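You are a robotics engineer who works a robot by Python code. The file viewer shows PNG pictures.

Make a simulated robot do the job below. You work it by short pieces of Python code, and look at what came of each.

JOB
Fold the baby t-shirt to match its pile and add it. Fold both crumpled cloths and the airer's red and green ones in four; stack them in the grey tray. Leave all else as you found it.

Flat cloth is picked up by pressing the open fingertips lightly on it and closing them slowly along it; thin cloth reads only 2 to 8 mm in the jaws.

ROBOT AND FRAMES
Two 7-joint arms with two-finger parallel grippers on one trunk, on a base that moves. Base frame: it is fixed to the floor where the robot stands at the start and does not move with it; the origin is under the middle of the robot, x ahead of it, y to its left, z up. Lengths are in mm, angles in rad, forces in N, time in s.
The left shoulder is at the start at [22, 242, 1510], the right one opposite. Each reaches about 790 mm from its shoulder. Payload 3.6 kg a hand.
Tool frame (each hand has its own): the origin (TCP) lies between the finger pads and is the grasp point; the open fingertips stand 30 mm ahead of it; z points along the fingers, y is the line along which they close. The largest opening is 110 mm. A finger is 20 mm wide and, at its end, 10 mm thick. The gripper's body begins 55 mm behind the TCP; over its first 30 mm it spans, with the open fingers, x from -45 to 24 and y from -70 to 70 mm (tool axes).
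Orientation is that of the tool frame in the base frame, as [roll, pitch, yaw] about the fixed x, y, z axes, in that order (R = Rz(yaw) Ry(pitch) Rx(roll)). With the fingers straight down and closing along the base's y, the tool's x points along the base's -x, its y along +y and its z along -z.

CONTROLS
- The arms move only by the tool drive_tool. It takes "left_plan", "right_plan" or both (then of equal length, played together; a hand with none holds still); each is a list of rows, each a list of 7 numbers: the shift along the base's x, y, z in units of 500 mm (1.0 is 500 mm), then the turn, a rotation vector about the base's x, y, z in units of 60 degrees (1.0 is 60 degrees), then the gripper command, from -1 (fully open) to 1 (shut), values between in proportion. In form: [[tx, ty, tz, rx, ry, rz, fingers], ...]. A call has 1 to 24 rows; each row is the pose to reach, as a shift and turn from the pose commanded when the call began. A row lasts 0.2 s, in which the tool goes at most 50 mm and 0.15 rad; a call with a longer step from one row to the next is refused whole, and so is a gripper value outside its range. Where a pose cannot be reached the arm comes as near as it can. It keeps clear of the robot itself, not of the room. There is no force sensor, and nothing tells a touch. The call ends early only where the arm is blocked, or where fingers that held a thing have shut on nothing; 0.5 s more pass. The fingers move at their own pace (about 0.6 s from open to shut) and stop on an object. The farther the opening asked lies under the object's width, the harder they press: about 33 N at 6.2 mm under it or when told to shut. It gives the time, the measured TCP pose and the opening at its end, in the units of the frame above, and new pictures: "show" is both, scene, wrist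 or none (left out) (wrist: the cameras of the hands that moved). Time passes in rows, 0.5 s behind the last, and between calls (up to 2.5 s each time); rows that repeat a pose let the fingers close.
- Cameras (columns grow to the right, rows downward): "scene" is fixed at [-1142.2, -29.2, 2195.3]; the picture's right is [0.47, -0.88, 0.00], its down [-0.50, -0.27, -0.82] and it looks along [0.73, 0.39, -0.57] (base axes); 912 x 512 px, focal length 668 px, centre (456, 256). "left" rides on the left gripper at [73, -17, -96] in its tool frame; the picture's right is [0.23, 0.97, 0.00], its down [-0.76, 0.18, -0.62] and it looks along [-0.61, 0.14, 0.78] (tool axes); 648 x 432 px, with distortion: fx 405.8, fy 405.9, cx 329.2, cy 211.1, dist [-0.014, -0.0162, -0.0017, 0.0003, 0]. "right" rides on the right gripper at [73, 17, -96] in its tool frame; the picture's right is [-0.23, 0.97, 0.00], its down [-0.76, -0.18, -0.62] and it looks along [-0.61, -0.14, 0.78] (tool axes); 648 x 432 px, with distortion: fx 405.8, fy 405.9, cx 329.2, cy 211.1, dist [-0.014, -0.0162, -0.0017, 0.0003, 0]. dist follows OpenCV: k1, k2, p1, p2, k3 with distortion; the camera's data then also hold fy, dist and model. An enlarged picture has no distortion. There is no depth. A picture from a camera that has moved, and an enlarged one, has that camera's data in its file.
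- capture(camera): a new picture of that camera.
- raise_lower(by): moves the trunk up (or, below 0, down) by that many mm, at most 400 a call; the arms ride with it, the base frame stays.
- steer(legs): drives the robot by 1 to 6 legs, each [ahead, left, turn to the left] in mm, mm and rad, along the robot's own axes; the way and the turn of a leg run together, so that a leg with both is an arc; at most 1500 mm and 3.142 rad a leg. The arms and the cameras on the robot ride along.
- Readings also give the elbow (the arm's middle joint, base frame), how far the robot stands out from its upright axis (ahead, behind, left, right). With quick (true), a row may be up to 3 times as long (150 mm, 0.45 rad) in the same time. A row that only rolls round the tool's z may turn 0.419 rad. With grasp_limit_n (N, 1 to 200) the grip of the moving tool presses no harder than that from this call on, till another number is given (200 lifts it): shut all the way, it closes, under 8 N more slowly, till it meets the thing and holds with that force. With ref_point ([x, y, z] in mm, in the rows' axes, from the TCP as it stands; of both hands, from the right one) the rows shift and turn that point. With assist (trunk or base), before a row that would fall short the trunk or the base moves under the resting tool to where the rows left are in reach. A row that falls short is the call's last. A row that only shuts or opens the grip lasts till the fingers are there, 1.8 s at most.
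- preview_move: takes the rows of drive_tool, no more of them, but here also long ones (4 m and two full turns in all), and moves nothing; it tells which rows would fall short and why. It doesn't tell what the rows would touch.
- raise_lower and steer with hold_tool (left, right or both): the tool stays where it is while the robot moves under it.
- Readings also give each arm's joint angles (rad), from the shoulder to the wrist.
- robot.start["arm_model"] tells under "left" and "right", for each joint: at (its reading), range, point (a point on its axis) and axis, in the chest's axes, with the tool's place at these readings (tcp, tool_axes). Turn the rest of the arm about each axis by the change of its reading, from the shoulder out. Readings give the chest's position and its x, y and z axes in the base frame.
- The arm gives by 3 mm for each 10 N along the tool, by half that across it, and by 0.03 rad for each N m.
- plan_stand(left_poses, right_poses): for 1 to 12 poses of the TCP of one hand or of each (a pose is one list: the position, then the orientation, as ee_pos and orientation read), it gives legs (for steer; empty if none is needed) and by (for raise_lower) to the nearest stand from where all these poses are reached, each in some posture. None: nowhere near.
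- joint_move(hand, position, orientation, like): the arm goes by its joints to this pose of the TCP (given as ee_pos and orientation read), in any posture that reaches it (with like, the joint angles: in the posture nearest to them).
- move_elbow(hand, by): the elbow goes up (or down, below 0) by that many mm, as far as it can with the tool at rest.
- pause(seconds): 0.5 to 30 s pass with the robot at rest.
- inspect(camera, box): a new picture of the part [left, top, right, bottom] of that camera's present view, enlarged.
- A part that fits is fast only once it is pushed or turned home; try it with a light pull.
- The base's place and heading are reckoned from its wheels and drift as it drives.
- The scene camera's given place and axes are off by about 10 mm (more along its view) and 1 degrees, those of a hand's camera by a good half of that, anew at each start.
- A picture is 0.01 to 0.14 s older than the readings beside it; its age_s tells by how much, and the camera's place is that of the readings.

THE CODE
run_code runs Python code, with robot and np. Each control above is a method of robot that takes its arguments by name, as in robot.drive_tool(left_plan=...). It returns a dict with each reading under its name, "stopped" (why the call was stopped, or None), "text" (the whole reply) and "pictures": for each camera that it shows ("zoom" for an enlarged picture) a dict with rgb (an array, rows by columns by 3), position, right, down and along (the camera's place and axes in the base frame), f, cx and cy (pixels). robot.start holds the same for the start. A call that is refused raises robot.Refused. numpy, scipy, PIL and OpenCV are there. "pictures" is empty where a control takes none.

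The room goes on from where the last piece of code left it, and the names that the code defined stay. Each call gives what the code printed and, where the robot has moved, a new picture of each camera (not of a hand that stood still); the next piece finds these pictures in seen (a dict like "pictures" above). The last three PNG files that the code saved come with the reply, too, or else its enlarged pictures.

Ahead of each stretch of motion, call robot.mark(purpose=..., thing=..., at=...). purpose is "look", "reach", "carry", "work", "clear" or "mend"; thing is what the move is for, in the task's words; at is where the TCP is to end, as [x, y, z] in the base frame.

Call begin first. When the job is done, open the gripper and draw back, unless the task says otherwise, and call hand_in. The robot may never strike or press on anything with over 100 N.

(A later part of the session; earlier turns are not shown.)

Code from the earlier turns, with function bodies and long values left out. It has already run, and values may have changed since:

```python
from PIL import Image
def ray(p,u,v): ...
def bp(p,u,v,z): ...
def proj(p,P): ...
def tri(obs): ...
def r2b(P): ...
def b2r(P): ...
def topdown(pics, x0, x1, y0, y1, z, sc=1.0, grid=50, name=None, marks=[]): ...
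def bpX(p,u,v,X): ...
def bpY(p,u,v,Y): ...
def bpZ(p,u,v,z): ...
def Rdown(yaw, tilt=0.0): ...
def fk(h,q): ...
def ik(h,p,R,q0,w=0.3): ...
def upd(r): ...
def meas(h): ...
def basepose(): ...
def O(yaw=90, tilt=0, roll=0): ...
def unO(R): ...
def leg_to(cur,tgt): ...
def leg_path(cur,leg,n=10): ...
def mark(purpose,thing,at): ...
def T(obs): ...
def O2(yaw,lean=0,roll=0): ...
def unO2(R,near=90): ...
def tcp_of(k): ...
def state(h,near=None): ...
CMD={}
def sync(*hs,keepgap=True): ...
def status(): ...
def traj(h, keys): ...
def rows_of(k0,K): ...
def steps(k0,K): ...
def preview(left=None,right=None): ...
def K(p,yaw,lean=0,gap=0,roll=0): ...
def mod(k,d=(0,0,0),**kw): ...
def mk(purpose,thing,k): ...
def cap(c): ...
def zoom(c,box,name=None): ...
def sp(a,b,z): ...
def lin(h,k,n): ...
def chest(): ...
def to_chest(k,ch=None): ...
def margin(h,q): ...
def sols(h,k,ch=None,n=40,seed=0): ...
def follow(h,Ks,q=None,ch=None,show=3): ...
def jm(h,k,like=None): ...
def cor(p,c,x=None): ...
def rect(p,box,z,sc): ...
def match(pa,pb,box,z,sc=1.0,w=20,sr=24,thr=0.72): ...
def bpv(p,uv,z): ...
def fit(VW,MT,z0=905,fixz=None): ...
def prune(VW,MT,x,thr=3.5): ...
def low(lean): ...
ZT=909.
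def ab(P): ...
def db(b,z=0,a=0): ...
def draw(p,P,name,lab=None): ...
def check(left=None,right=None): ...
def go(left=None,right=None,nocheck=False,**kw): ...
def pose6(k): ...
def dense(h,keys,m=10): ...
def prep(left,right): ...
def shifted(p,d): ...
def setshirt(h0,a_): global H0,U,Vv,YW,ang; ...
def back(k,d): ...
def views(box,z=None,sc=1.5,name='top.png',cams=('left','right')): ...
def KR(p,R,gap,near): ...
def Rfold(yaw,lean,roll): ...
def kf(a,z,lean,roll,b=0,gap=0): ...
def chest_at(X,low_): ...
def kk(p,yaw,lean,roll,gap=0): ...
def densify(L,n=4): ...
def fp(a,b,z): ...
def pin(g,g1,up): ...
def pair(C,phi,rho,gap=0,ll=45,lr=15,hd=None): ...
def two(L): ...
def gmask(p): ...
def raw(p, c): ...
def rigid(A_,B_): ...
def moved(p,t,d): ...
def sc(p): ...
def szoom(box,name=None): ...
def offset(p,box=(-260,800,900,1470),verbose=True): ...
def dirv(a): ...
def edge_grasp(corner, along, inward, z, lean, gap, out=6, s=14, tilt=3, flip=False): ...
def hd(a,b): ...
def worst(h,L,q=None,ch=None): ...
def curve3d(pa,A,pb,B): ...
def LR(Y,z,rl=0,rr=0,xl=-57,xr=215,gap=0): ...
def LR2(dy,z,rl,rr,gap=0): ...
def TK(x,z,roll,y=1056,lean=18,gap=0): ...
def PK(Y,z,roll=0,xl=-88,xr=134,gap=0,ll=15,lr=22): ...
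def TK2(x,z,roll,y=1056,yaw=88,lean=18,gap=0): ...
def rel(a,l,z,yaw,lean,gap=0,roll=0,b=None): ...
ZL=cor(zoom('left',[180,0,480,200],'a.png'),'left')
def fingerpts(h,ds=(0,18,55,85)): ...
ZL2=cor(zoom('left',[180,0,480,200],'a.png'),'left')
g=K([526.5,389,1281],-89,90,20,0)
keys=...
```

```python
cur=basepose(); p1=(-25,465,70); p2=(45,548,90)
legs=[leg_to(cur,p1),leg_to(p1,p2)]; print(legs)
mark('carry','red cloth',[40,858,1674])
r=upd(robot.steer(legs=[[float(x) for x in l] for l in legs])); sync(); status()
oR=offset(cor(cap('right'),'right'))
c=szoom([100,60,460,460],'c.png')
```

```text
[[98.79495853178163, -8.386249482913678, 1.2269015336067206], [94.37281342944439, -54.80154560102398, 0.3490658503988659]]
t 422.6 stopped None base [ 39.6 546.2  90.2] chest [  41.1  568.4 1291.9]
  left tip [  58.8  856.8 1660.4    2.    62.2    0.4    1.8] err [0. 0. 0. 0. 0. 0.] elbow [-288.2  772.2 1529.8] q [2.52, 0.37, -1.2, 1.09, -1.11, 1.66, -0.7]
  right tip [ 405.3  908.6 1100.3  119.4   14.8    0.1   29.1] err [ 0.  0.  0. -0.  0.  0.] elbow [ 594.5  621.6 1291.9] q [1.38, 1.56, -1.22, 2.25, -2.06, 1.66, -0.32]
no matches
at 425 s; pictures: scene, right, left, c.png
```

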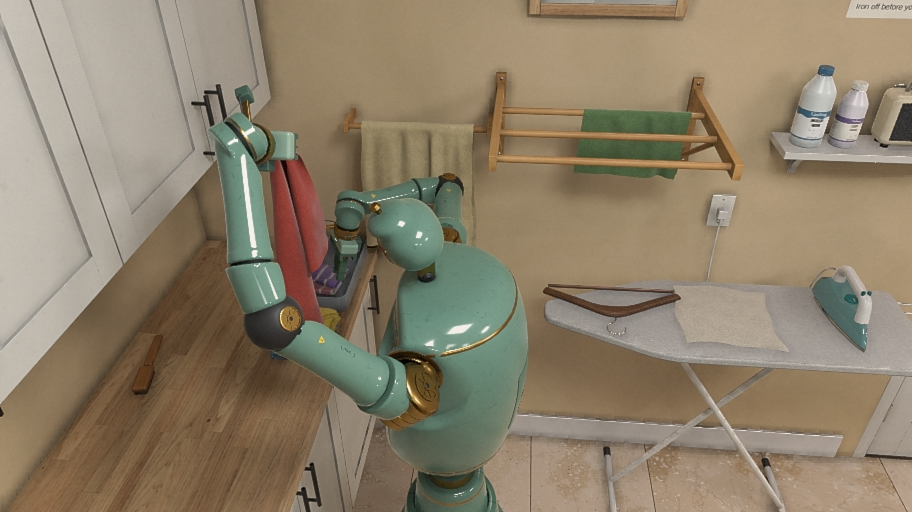

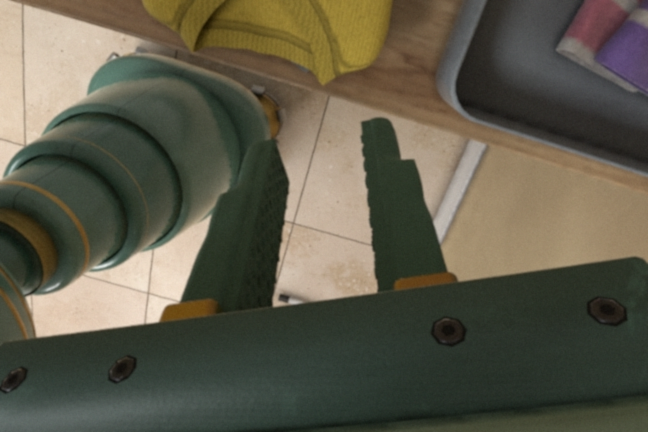

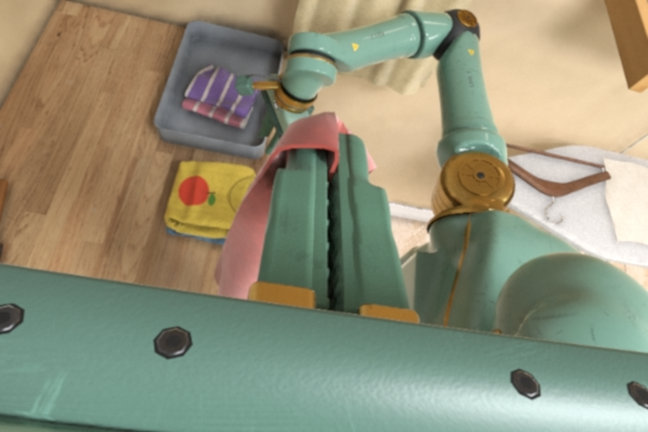

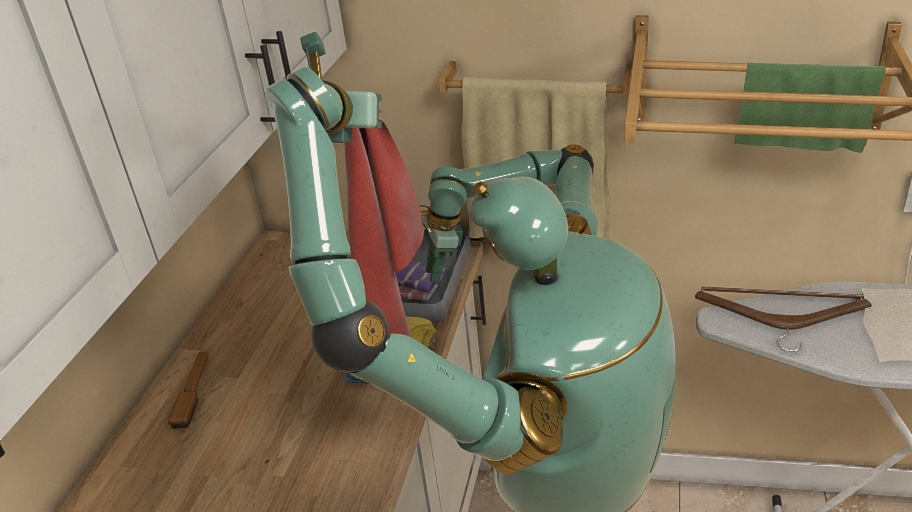

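```python
lk=K([15,935,1572],0,45,0,0); rk=K([250,945,1170],178,82,36,0)
print(worst('left',[CMD['left'],lk]),worst('right',[CMD['right'],rk]))
print(check([(10,lk)],[(10,rk)]))
mk('reach','red cloth',rk)
go([(10,lk)],[(10,rk)])
c=szoom([180,160,400,440],'c.png')
```

```text
(0, np.float64(0.45), np.float64(-278.0)) (0, np.float64(0.21), np.float64(596.0))
every row is in reach
t 432.0 stopped None base [ 39.5 546.3  90.2] chest [  41.4  570.6 1291.5]
  left tip [  15.1  937.3 1571.1   -0.    45.    -0.1    1.8] err [ 0.1  2.3 -0.9 -0.  -0.  -0.1] elbow [-277.8  791.3 1518. ] q [2.47, 0.34, -1.41, 0.95, -1.27, 2.05, -1.17]
  right tip [ 250.1  947.2 1169.6  177.7   82.3    0.3   35.1] err [ 0.1  2.2 -0.4 -0.3  0.3  0.3] elbow [ 581.2  679.2 1260. ] q [1.27, 1.36, -1.44, 1.86, -0.5, 1.18, -2.04]
at 433 s; pictures: scene, right, left, c.png
```

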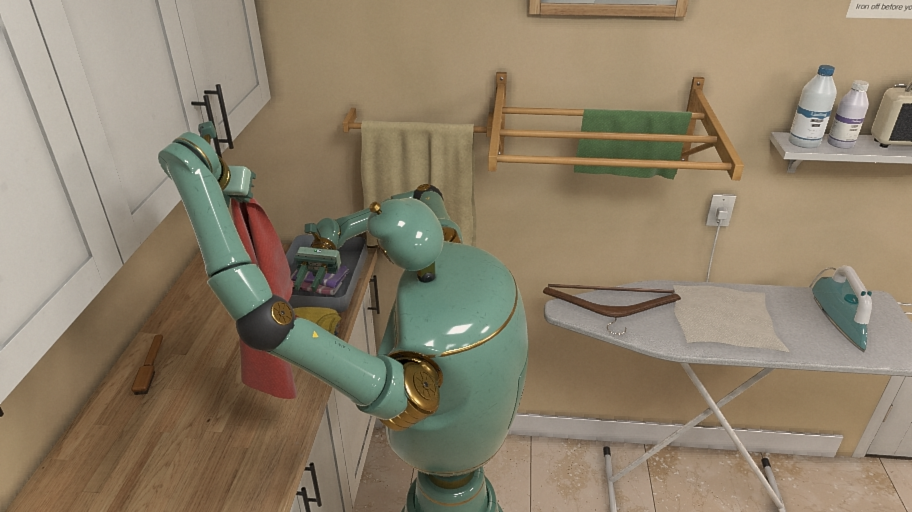

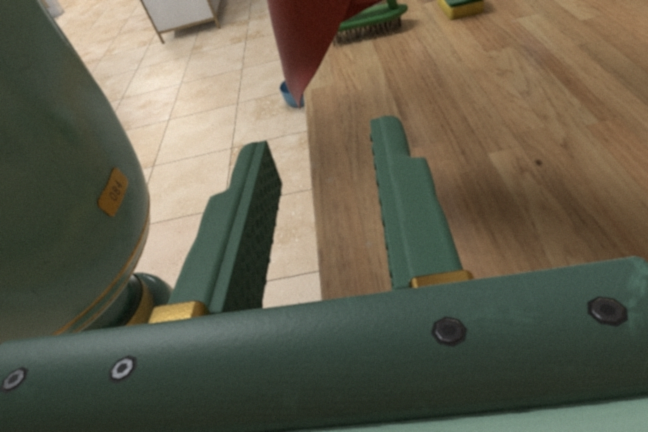

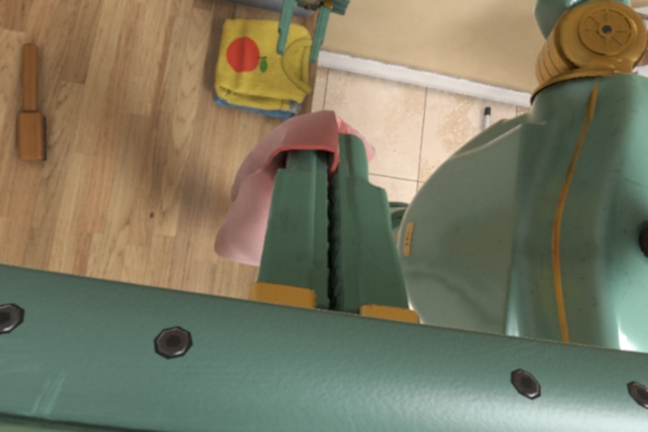

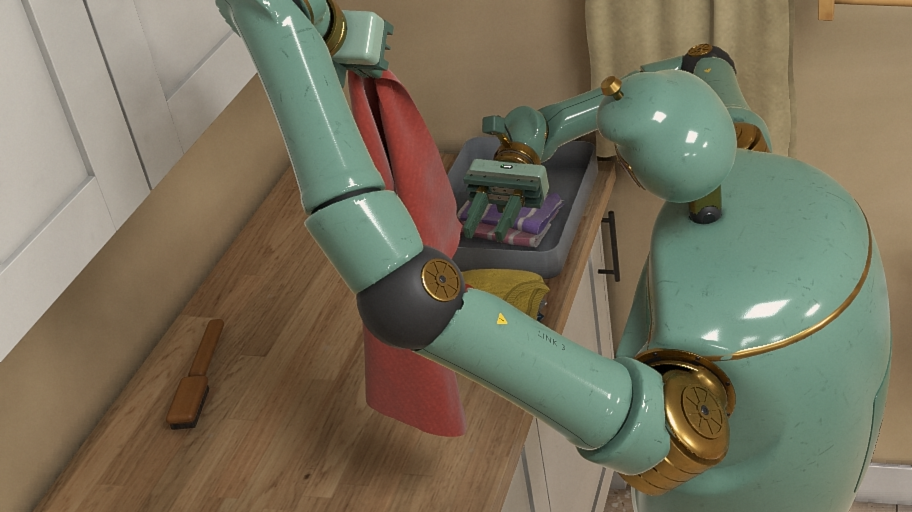

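```python
ZC=szoom([215,330,335,410],'c.png'); ZRr=cor(zoom('right',[240,0,420,120],'a.png'),'right')
pl=cor(cap('left'),'left'); oL=offset(pl,(-260,800,900,1470)); oR=offset(cor(cap('right'),'right'),(-600,300,900,1470))
for X in (-50,0,50): print(X,bpX(cor(cap('right'),'right'),299,104,X).round())
```

```text
offset [3.8 2.5] 899 1001
offset [ -1.6 -12.9] 789 816
-50 [ -50.  898. 1011.]
0 [   0.  906. 1041.]
50 [  50.  914. 1071.]
at 436 s; pictures: c.png, a.png
```

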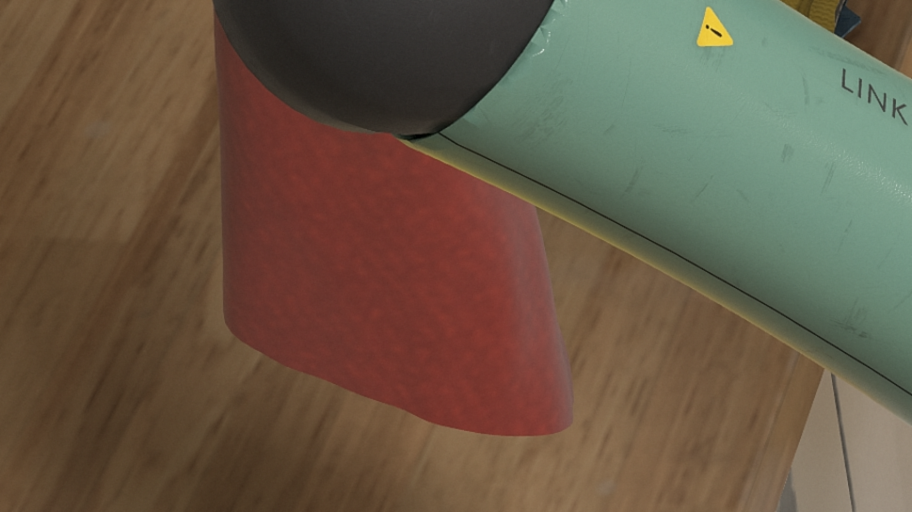

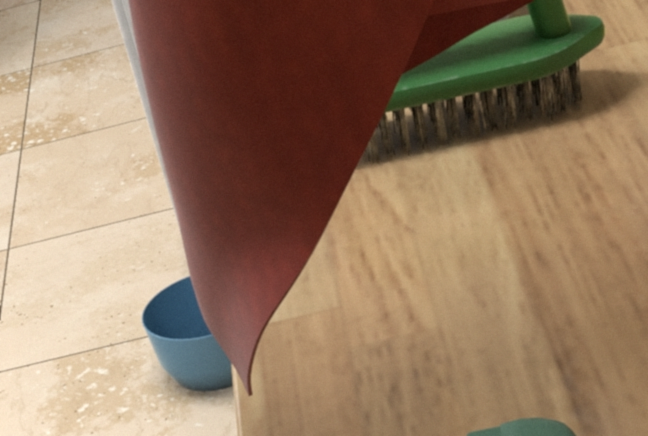

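```python
ZLz=cor(zoom('left',[190,90,400,280],'a.png'),'left')
pr=cor(cap('right'),'right')
for X in (-80,-40,0,40): print(X,bpX(pr,385,1,X).round(),bpX(ZC,228,328,X).round(),bpX(ZC,570,428,X).round())
for z in (1100,1150,1300): print(z,[bpZ(pl,u,v,z).round() for u,v in[(215,248),(262,265),(235,190),(375,153)]])
```

```text
-80 [ -80. 1013. 1090.] [ -80. 1002. 1161.] [ -80.  889. 1126.]
-40 [ -40. 1008. 1105.] [ -40. 1026. 1118.] [ -40.  908. 1082.]
0 [   0. 1004. 1120.] [   0. 1050. 1076.] [   0.  927. 1038.]
40 [  40.  999. 1135.] [  40. 1073. 1033.] [ 40. 946. 994.]
1100 [array([ -23., 1023., 1100.]), array([ -38.,  952., 1100.]), array([  66., 1009., 1100.]), array([ 161.,  805., 1100.])]
1150 [array([ -23., 1017., 1150.]), array([ -36.,  952., 1150.]), array([  59., 1005., 1150.]), array([ 146.,  818., 1150.])]
1300 [array([ -22., 1001., 1300.]), array([ -32.,  953., 1300.]), array([  37.,  992., 1300.]), array([ 101.,  855., 1300.])]
at 436 s; pictures: a.png
```

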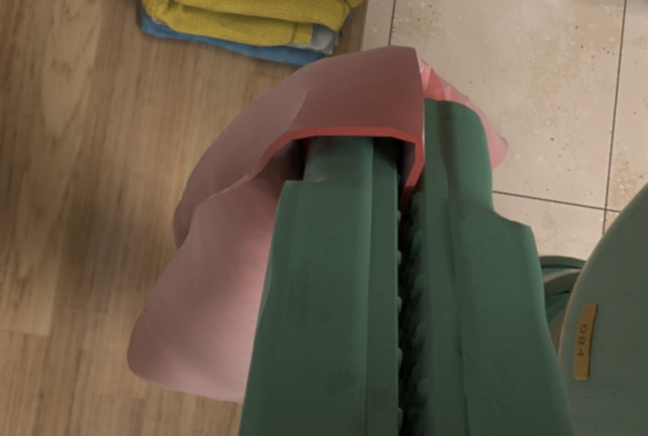

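```python
rk=K([140,1008,1150],180,88,36,0)
print(worst('right',[CMD['right'],rk]))
mk('reach','red cloth',rk)
go(right=[(6,rk)])
ZRr=cor(zoom('right',[170,0,470,200],'a.png'),'right')
```

```text
(0, np.float64(0.64), np.float64(583.0))
t 437.2 stopped None base [ 39.5 546.3  90.2] chest [  41.1  570.7 1291.6]
  left tip [  14.9  937.3 1571.2   -0.    45.    -0.1    1.8] err [-0.1  2.3 -0.8 -0.  -0.  -0.1] elbow [-277.8  791.3 1518. ] q [2.47, 0.34, -1.41, 0.95, -1.27, 2.05, -1.16]
  right tip [ 139.8 1009.9 1149.7  176.4   87.7    3.9   35.1] err [-0.2  1.9 -0.3 -3.6 -0.3  3.9] elbow [ 521.9  777.8 1217. ] q [1.25, 0.96, -1.45, 1.67, -0.41, 1.02, -2.04]
at 438 s; pictures: scene, right, a.png
```

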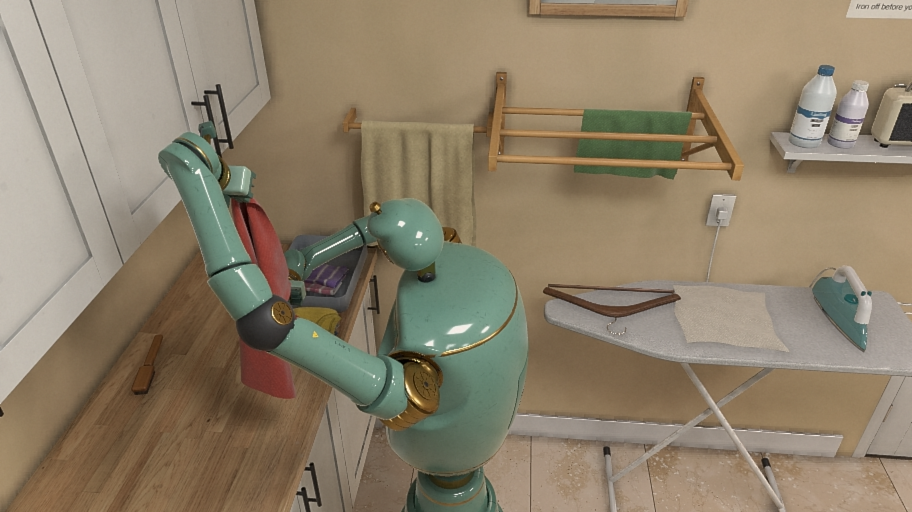

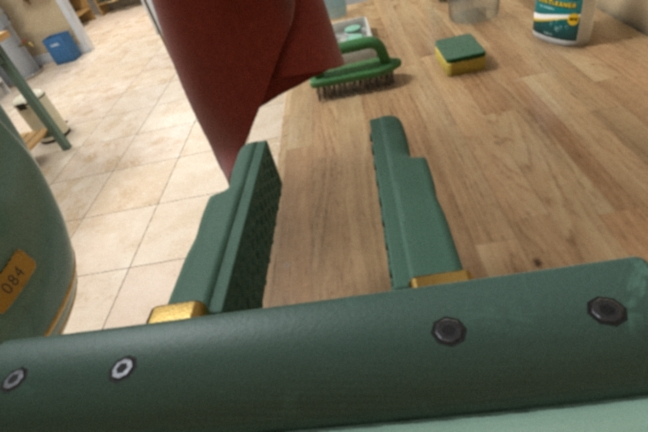

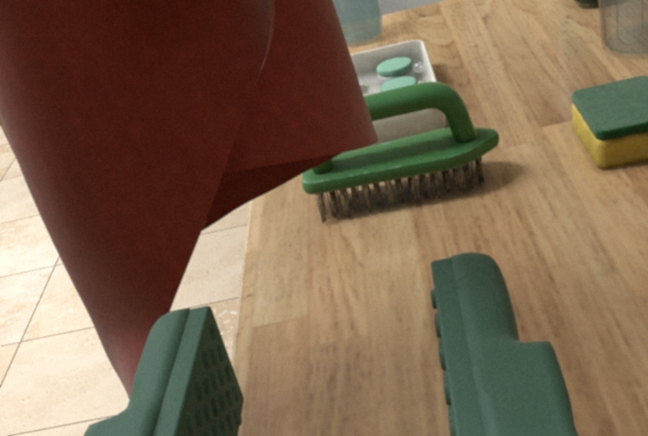

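```python
ZU=szoom([215,190,315,310],'c.png'); Zl=cor(zoom('left',[205,140,305,270],'b.png'),'left')
a=cor(zoom('right',[230,0,360,120],'a.png'),'right')
Image.fromarray(np.clip(a['rgb'].astype(float)*2.2,0,255).astype(np.uint8)).save('a.png')
```

```text
at 438 s; pictures: c.png, b.png, a.png
```

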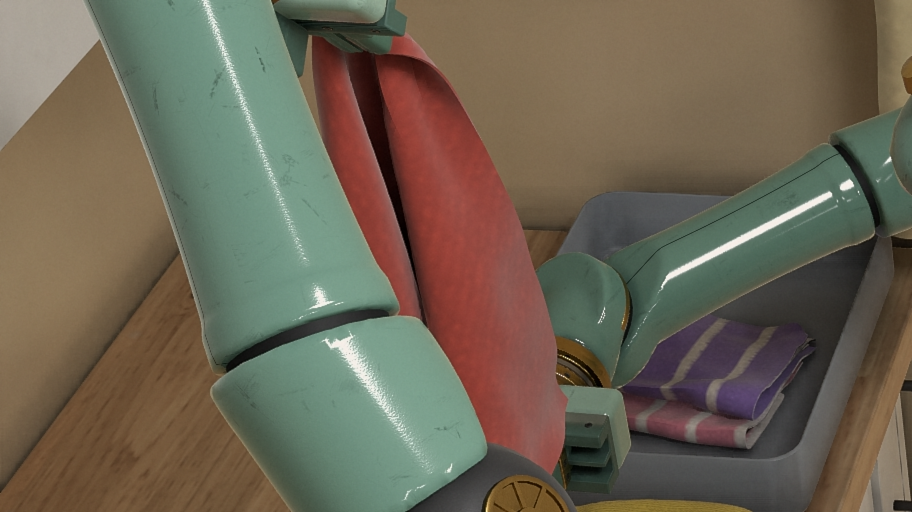

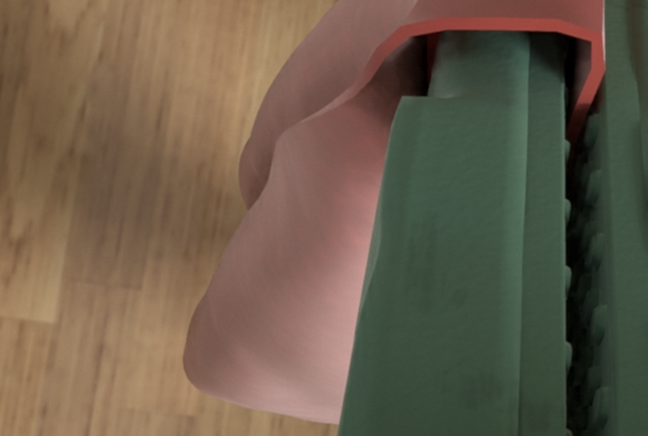

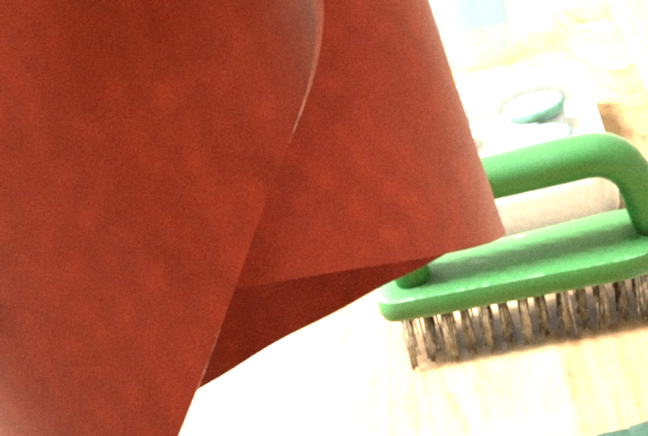

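```python
for lean,roll,p in [(-15,15,[-70,935,1505]),(-25,20,[-100,940,1505]),(-35,20,[-130,940,1505])]:
    lk=kk(p,0,lean,roll); print(lean,worst('left',[CMD['left'],lk]),check(left=[(8,lk)]))
```

```text
-15 (0, np.float64(0.09), np.float64(-206.0)) every row is in reach
-25 (0, np.float64(0.04), np.float64(-209.0)) every row is in reach
-35 (0, np.float64(0.04), np.float64(-209.0)) every row is in reach
at 438 s; pictures: scene
```

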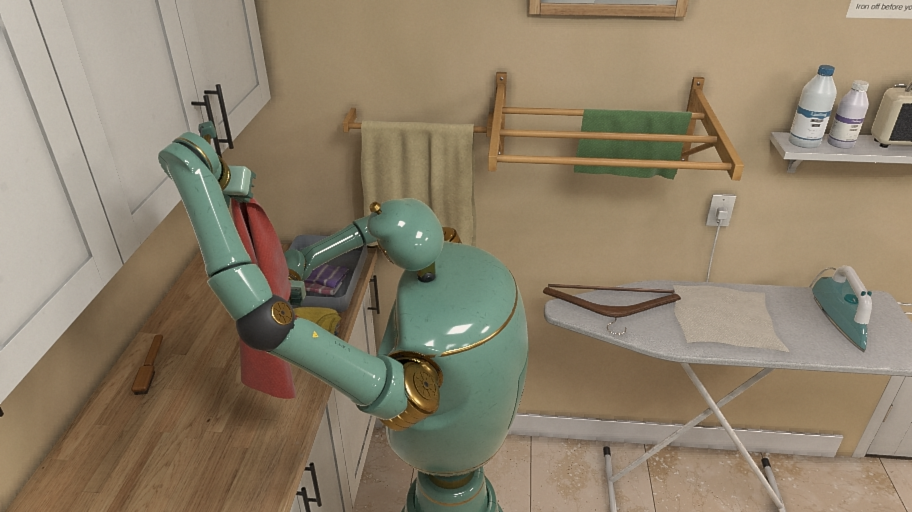

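```python
lk=kk([-85,950,1508],0,-20,24)
print(worst('left',[CMD['left'],lk]))
mk('work','red cloth',lk)
go(left=[(8,lk)])
c=szoom([150,180,370,460],'c.png')
Image.fromarray(cap('right')['rgb']).save('right.png')
```

```text
(0, np.float64(0.06), np.float64(-217.0))
t 440.1 stopped None base [ 39.5 546.3  90.2] chest [  41.4  570.4 1291.6]
  left tip [ -84.9  952.2 1507.5    8.4  -18.5   25.3    1.8] err [ 0.1  2.2 -0.5 -0.  -0.3 -0.1] elbow [-217.7  702.6 1582. ] q [2.89, 0.14, -2.06, 1.2, -1.86, 2.42, -1.67]
  right tip [ 140.7 1009.6 1149.6  176.7   87.6    3.5   35.1] err [ 0.7  1.6 -0.4 -3.3 -0.4  3.5] elbow [ 522.8  777.3 1217.1] q [1.25, 0.96, -1.45, 1.67, -0.41, 1.01, -2.04]
at 442 s; pictures: scene, left, c.png, right.png
```

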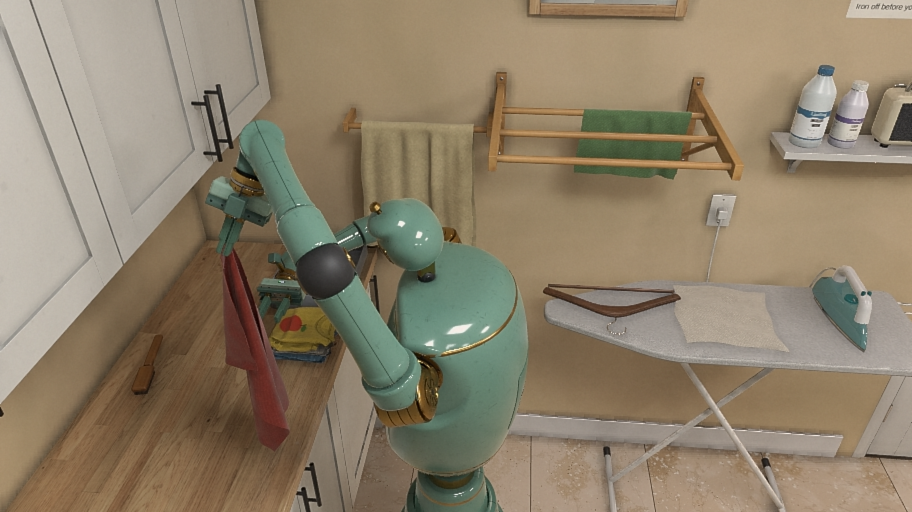

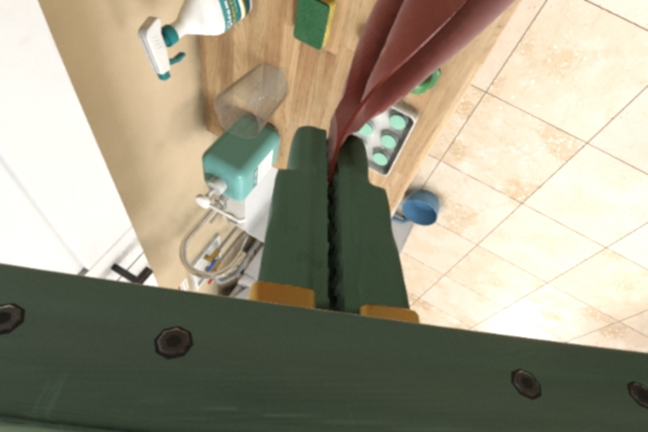

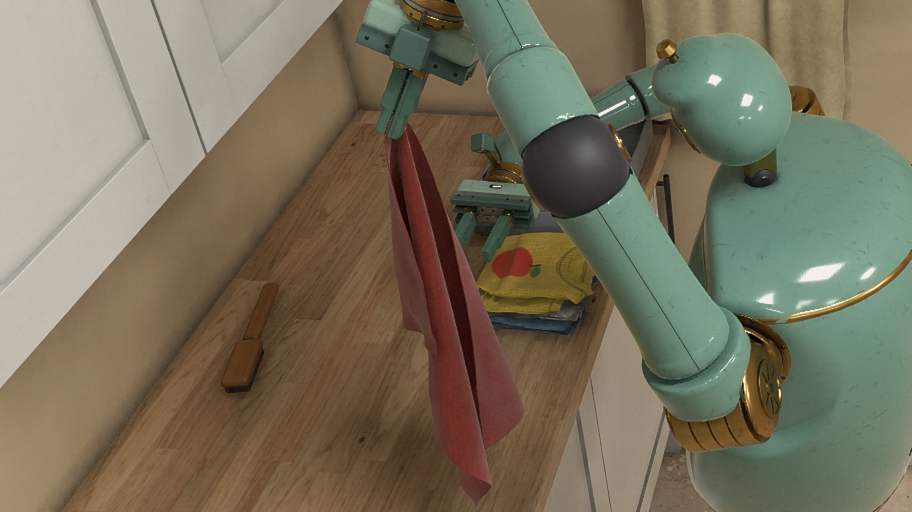

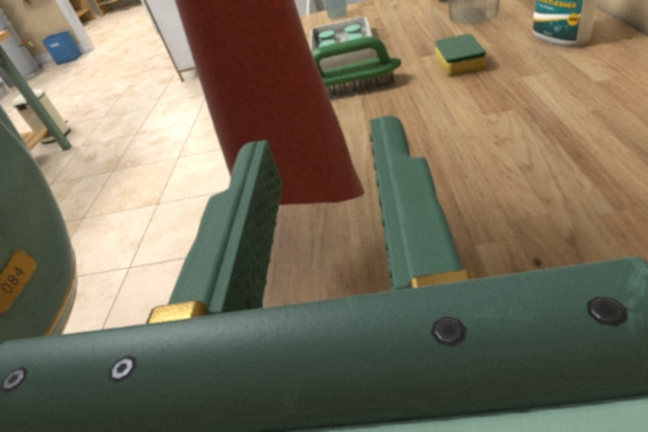

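```python
ZC=szoom([225,350,315,460],'c.png'); a=cor(zoom('right',[210,90,400,220],'a.png'),'right'); ZRr=a
Image.fromarray(np.clip(a['rgb'].astype(float)*1.8,0,255).astype(np.uint8)).save('a.png')
Zl=cor(zoom('left',[320,0,540,150],'b.png'),'left')
pr=cor(cap('right'),'right')
for X in (-80,-40,0,40): print(X,bpX(pr,362,195,X).round(),bpX(c,523,415,X).round(),bpX(c,485,448,X).round(),bpX(pr,280,204,X).round())
```

```text
-80 [ -80. 1005.  945.] [ -80.  885. 1095.] [ -80.  942. 1030.] [-80. 914. 952.]
-40 [ -40. 1008.  978.] [ -40.  904. 1050.] [-40. 963. 982.] [-40. 928. 984.]
0 [   0. 1011. 1011.] [   0.  922. 1005.] [  0. 984. 934.] [   0.  941. 1016.]
40 [  40. 1014. 1044.] [ 40. 941. 960.] [  40. 1005.  886.] [  40.  955. 1048.]
at 447 s; pictures: c.png, a.png, b.png
```

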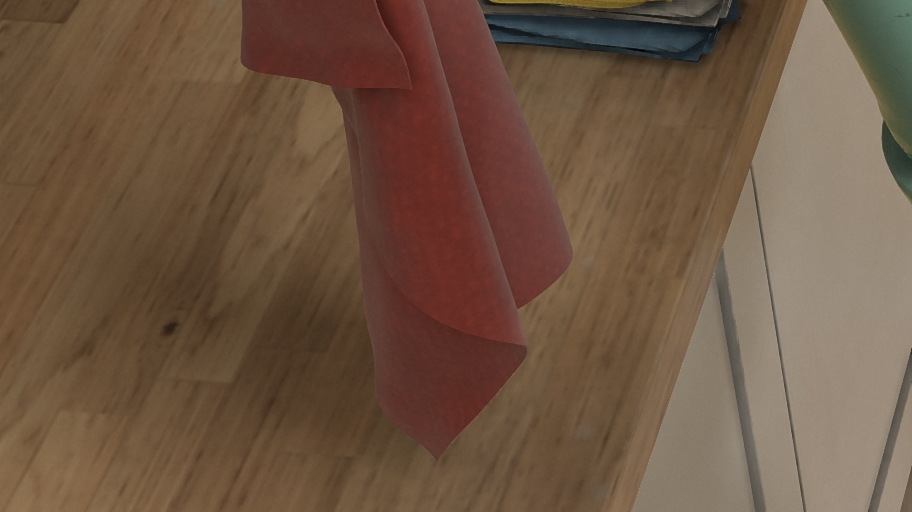

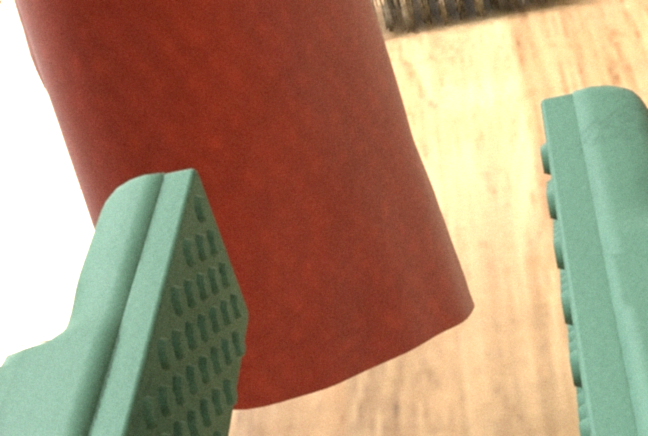

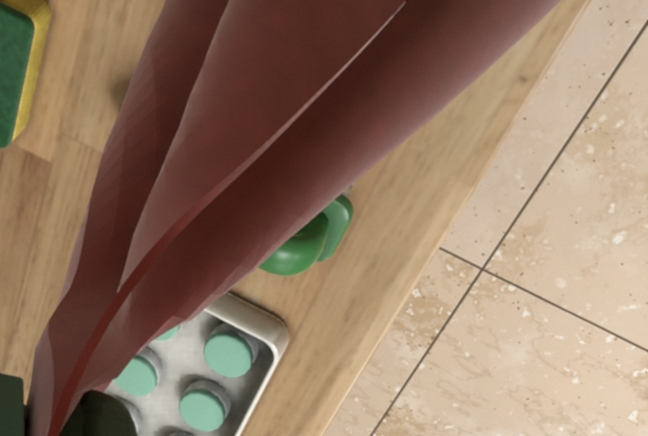

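```python
def bright(p,name,g=1.8): Image.fromarray(np.clip(p['rgb'].astype(float)*g,0,255).astype(np.uint8)).save(name)
ZC=szoom([190,240,330,460],'c.png'); bright(ZC,'c.png',1.5)
ZRr=cor(zoom('right',[130,0,430,230]),'right'); bright(ZRr,'a.png',2)
Zl=cor(zoom('left',[300,0,600,200]),'left'); bright(Zl,'b.png',1.5)
pl=cor(cap('left'),'left')
for z in (1450,1400,1300,1200,1100,1020): print(z,[bpZ(Zl,u,v,z).round()[:2] for u,v in [(300,3),(200,110),(120,200)]])
```

```text
1450 [array([-48., 947.]), array([-74., 956.]), array([-102.,  965.])]
1400 [array([-73., 952.]), array([-107.,  964.]), array([-145.,  976.])]
1300 [array([-122.,  962.]), array([-174.,  979.]), array([-230.,  997.])]
1200 [array([-171.,  971.]), array([-240.,  995.]), array([-316., 1018.])]
1100 [array([-220.,  981.]), array([-306., 1010.]), array([-401., 1040.])]
1020 [array([-259.,  988.]), array([-360., 1022.]), array([-470., 1057.])]
at 447 s; pictures: c.png, a.png, b.png
```

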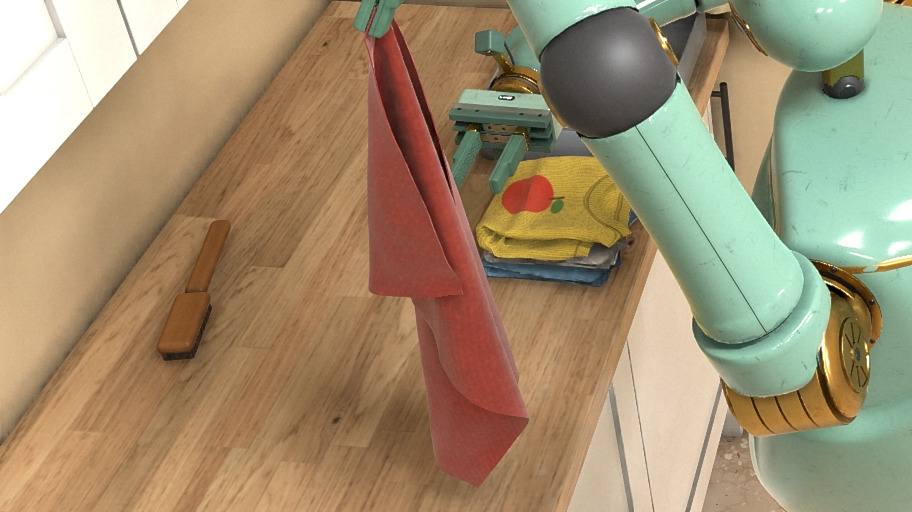

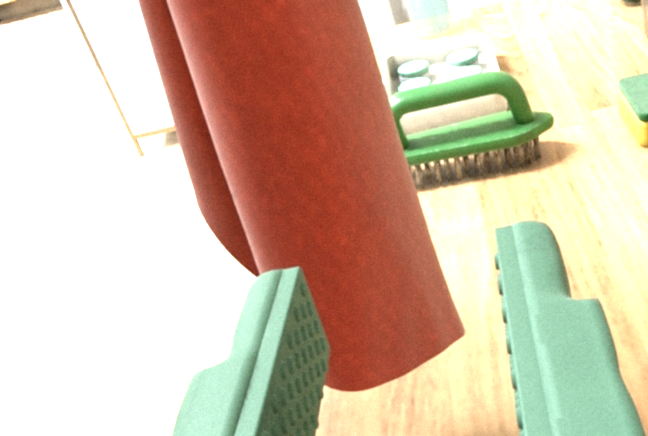

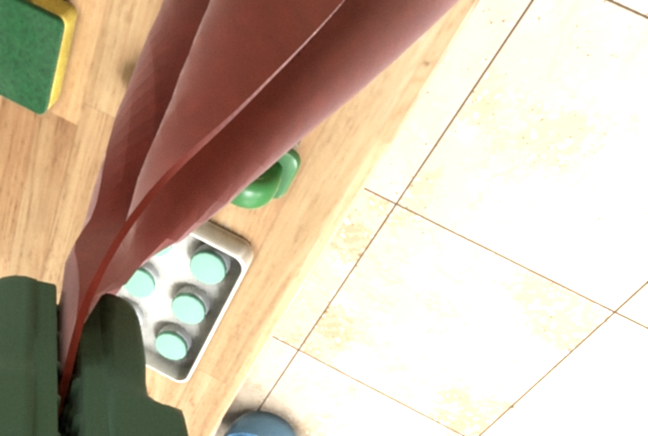

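```python
upd(robot.pause(seconds=4))
ZC=szoom([190,300,330,460],'c.png'); bright(ZC,'c.png',1.5)
ZRr=cor(zoom('right',[130,0,430,230]),'right'); bright(ZRr,'a.png',2)
ZC2=szoom([190,300,330,460],'d.png'); bright(ZC2,'d.png',1.5)
```

```text
at 451 s; pictures: scene, c.png, a.png, d.png
```

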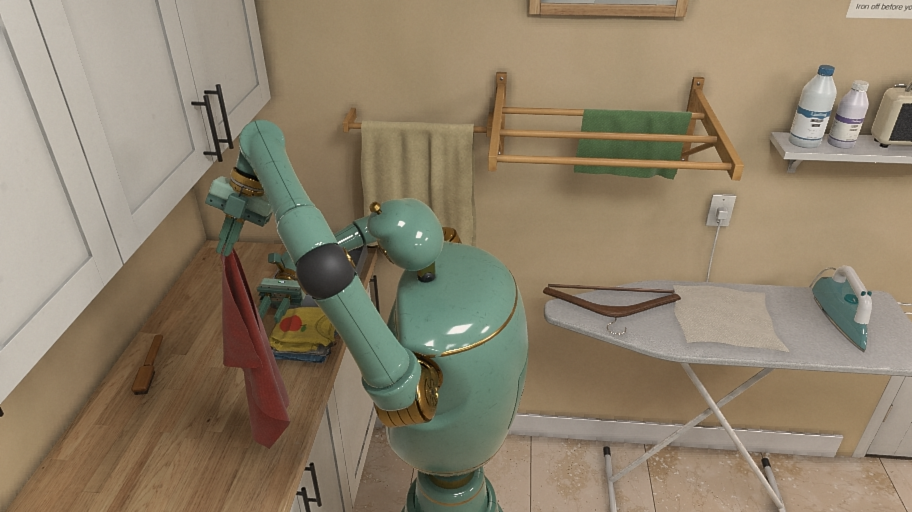

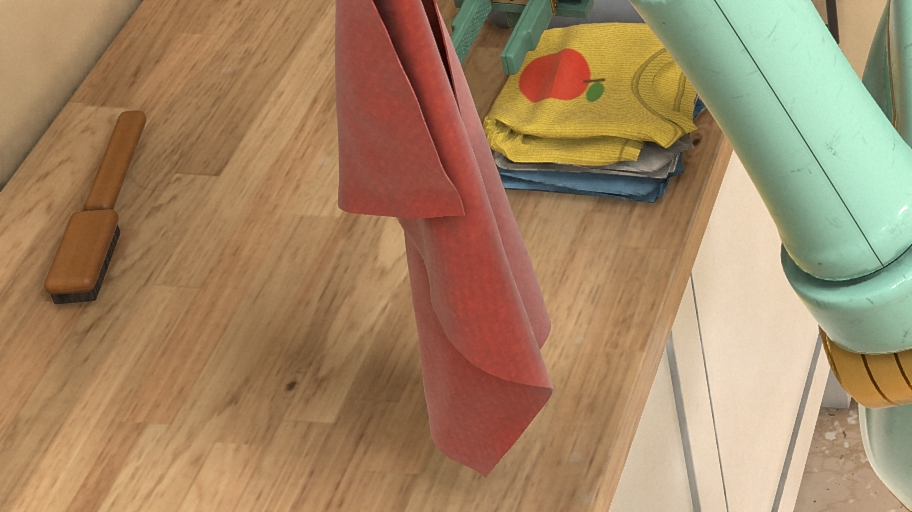

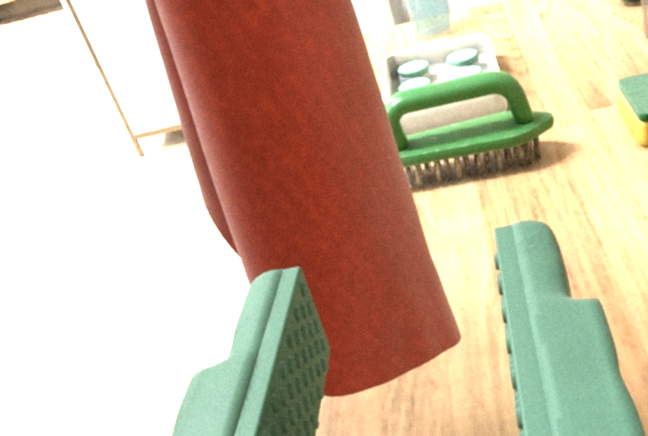

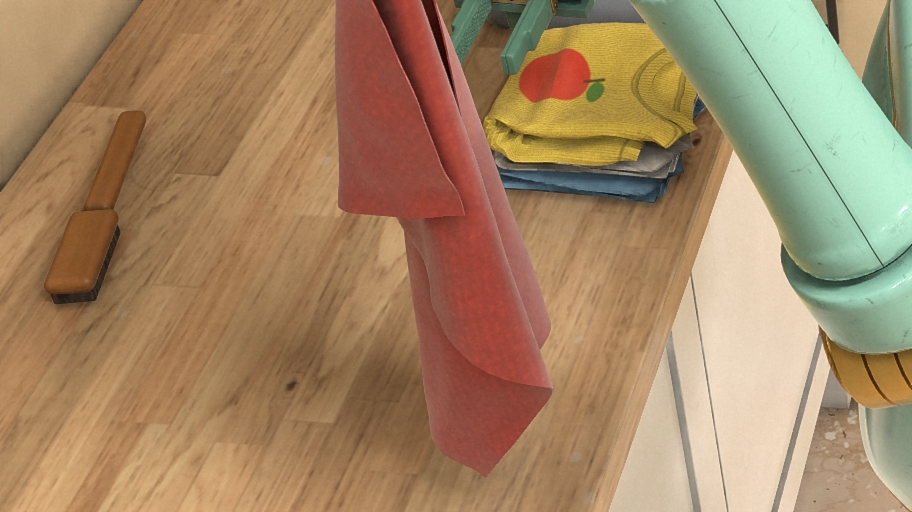

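```python
a=cor(zoom('right',[300,130,400,200]),'right'); bright(a,'a.png',2)
b=cor(zoom('right',[270,0,400,110]),'right'); bright(b,'b.png',2)
pr=cor(cap('right'),'right'); bright(pr,'c.png',1.6)
```

```text
at 451 s; pictures: a.png, b.png, c.png
```

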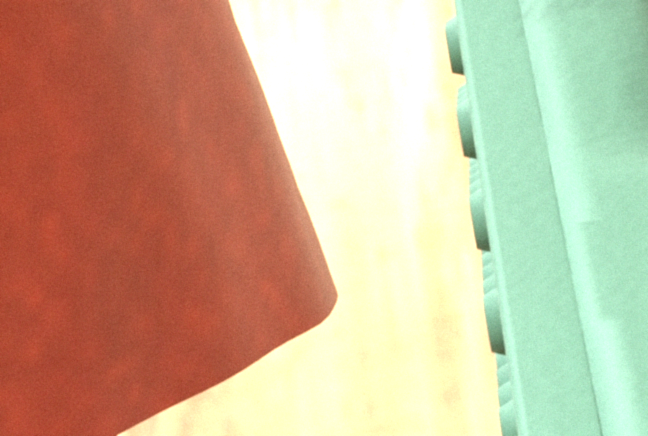

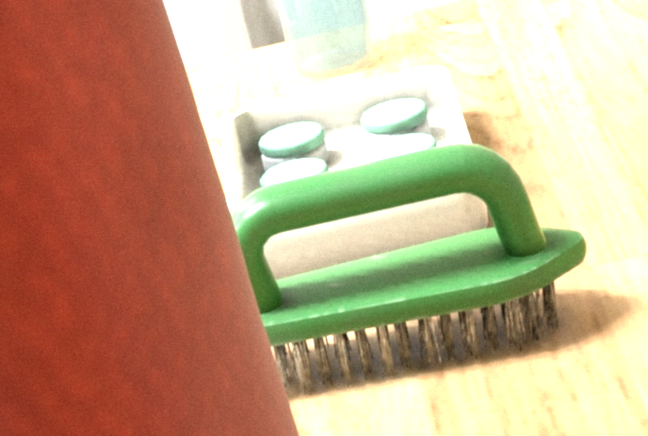

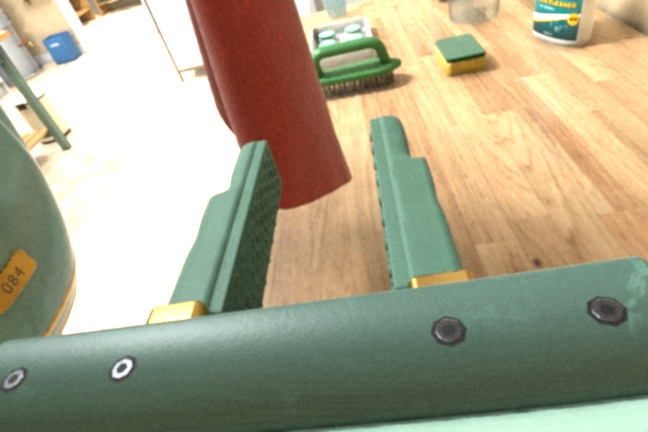

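```python
keys=[(3,kk([-80,990,1465],0,-14,26)),(4,kk([-72,1070,1385],0,-6,32)),(4,kk([-65,1135,1315],0,0,36))]
print(worst('left',[CMD['left']]+[k for n,k in keys]),check(left=keys))
mk('work','red cloth',keys[-1][1])
go(left=keys)
ZC=szoom([170,330,330,470],'c.png'); bright(ZC,'c.png',1.5)
ZRr=cor(cap('right'),'right'); bright(ZRr,'a.png',1.6)
```

```text
(0, np.float64(0.08), np.float64(-219.0)) every row is in reach
t 453.9 stopped None base [ 39.5 546.3  90.2] chest [  41.5  570.1 1291.6]
  left tip [ -65.1 1137.  1314.     0.2   -0.    36.     1.8] err [-0.1  2.  -1.   0.2 -0.   0. ] elbow [-297.2  839.9 1452.9] q [2.24, 0.41, -1.79, 1.48, -2.05, 1.6, -0.97]
  right tip [ 140.9 1009.4 1149.7  177.1   87.6    3.1   35.1] err [ 0.9  1.4 -0.3 -2.9 -0.4  3.1] elbow [ 522.8  777.3 1217.1] q [1.25, 0.96, -1.45, 1.67, -0.41, 1.01, -2.04]
at 456 s; pictures: scene, left, c.png, a.png
```

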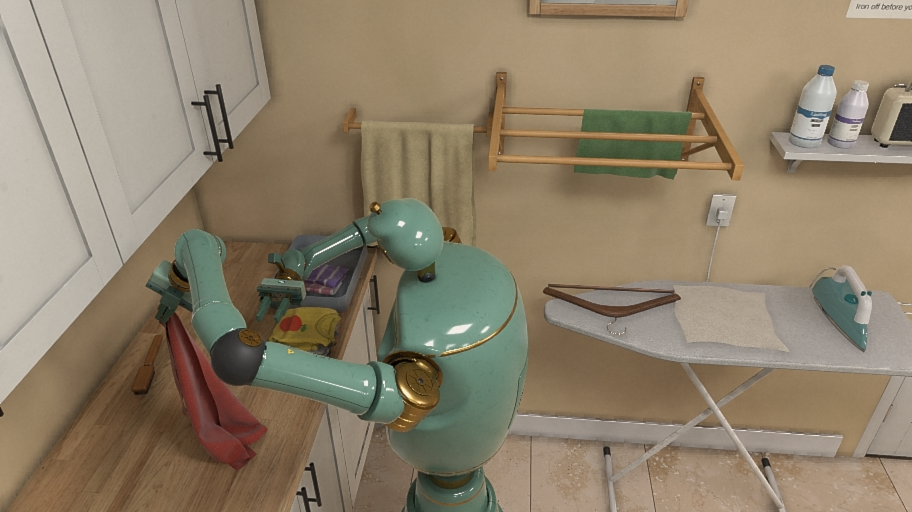

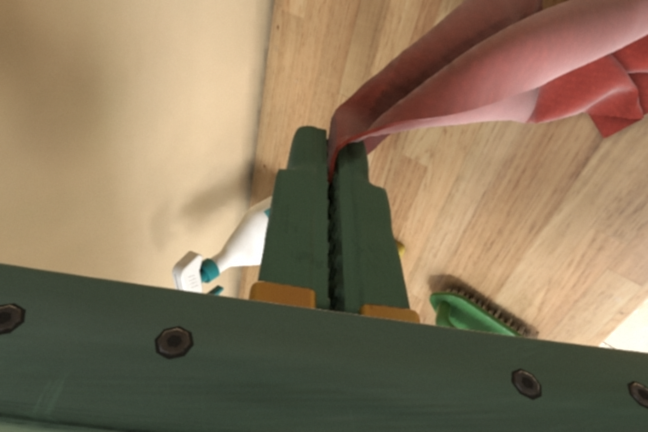

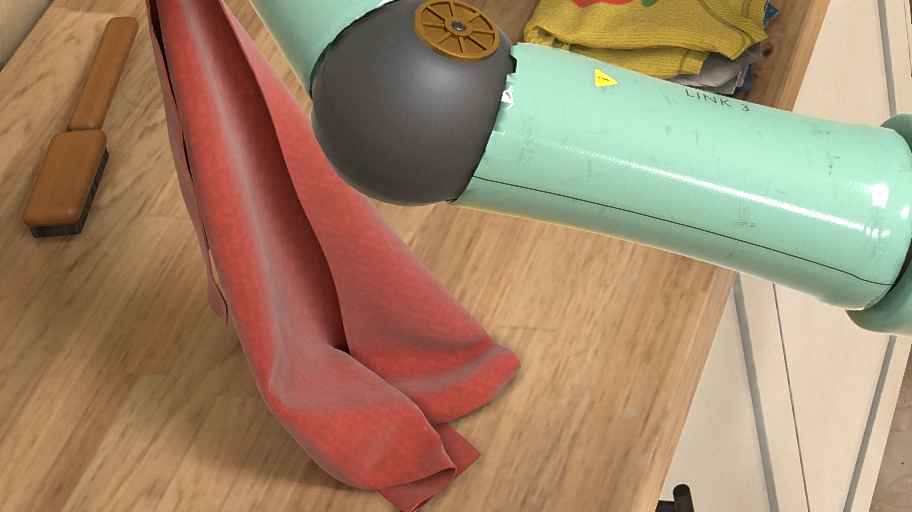

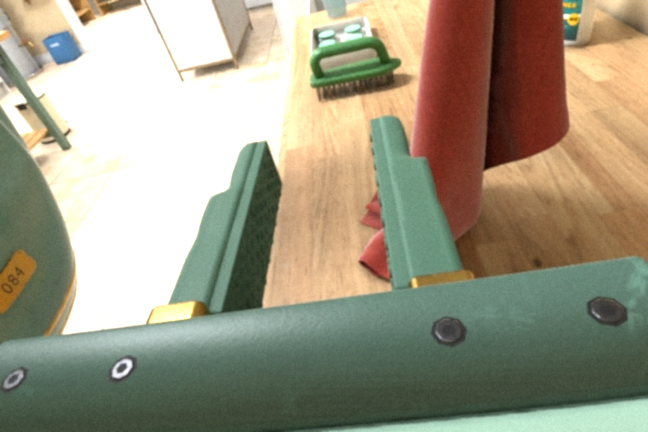

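```python
ZC=szoom([200,410,290,480],'c.png'); bright(ZC,'c.png',1.5)
Zl=cor(zoom('left',[500,0,648,150]),'left'); bright(Zl,'b.png',1.2)
P=views((-220,120,880,1180),sc=2,cams=('left','right','scene'),z=ZT+8)
```

```text
at 457 s; pictures: c.png, b.png
```

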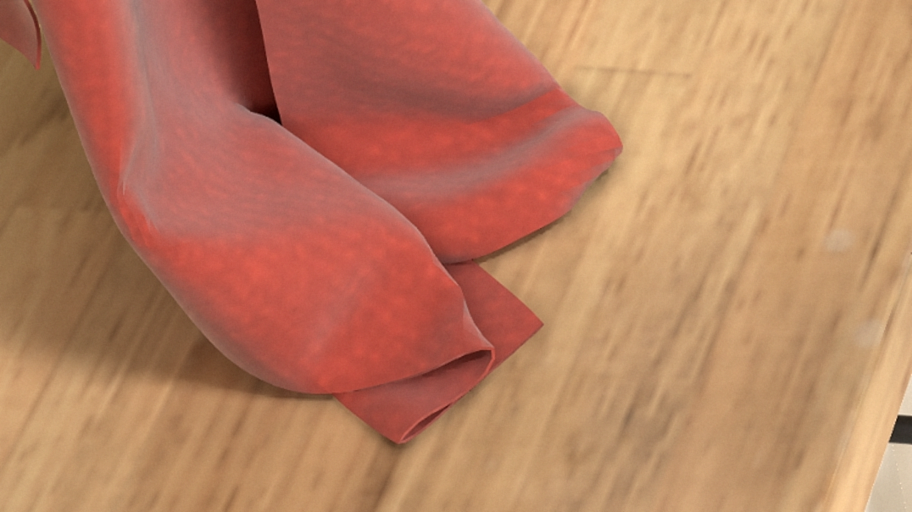

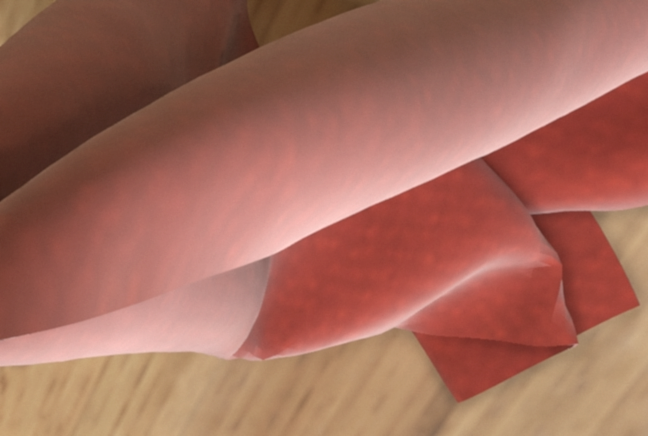

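```python
pl=cor(cap('left'),'left'); oL=offset(pl)
for nm,a,b in [('C3',(639,305),(543,324)),('fold',(459,402),(402,442)),('e',(591,211),(475,262)),('pleat',(577,345),(493,350))]:
    print(nm,T([(shifted(Zl,-oL),*a),(ZC,*b)]),bpZ(ZC,*b,ZT+2).round(),bpZ(Zl,*a,ZT+2).round())
Image.open('top.png').save('t2.png')
```

```text
offset [-7. -1.] 109 173
C3 (array([ -72.4, 1005.6,  913.5]), [3.5, 3.5]) [ -72. 1010.  911.] [ -78. 1001.  911.]
fold (array([-123.6, 1033.2,  915.2]), [2.8, 2.8]) [-122. 1038.  911.] [-130. 1029.  911.]
e (array([ -51. , 1035.8,  914.3]), [4.0, 4.0]) [ -51. 1041.  911.] [ -56. 1031.  911.]
pleat (array([ -89.7, 1014.4,  920.8]), [3.6, 3.6]) [ -84. 1022.  911.] [ -97. 1009.  911.]
at 457 s; pictures: none, as the robot has not moved
```

```python
hov=K([-62,985,ZT+75],200,25,24,0)
print(worst('right',[CMD['right'],K([60,985,1090],188,55,30,0),hov,mod(hov,(-10,20,-70))]))
keys=[(5,K([50,985,1085],188,55,30,0)),(6,hov)]
print(check(right=keys))
mk('reach','red cloth',hov)
go(right=keys)
P=views((-180,40,930,1130),sc=3,cams=('right','left'),z=ZT+4)
```

```text
(0, np.float64(0.29), np.float64(524.0))
every row is in reach
t 459.2 stopped None base [ 39.5 546.3  90.2] chest [  40.8  570.4 1291.3]
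  left tip [ -65.5 1136.6 1314.5    0.2   -0.    36.     1.8] err [-0.5  1.6 -0.5  0.2 -0.   0. ] elbow [-297.2  839.9 1452.9] q [2.24, 0.41, -1.79, 1.48, -2.05, 1.6, -0.97]
  right tip [-62.4 986.5 984.1 199.9  24.9   0.2  23.9] err [-0.4  1.5  0.1 -0.1 -0.1  0.2] elbow [ 251.6  900.4 1319.1] q [1.79, -0.02, -2.16, 1.31, -1.05, 0.88, -1.21]
at 460 s; pictures: scene, right, top.png
```

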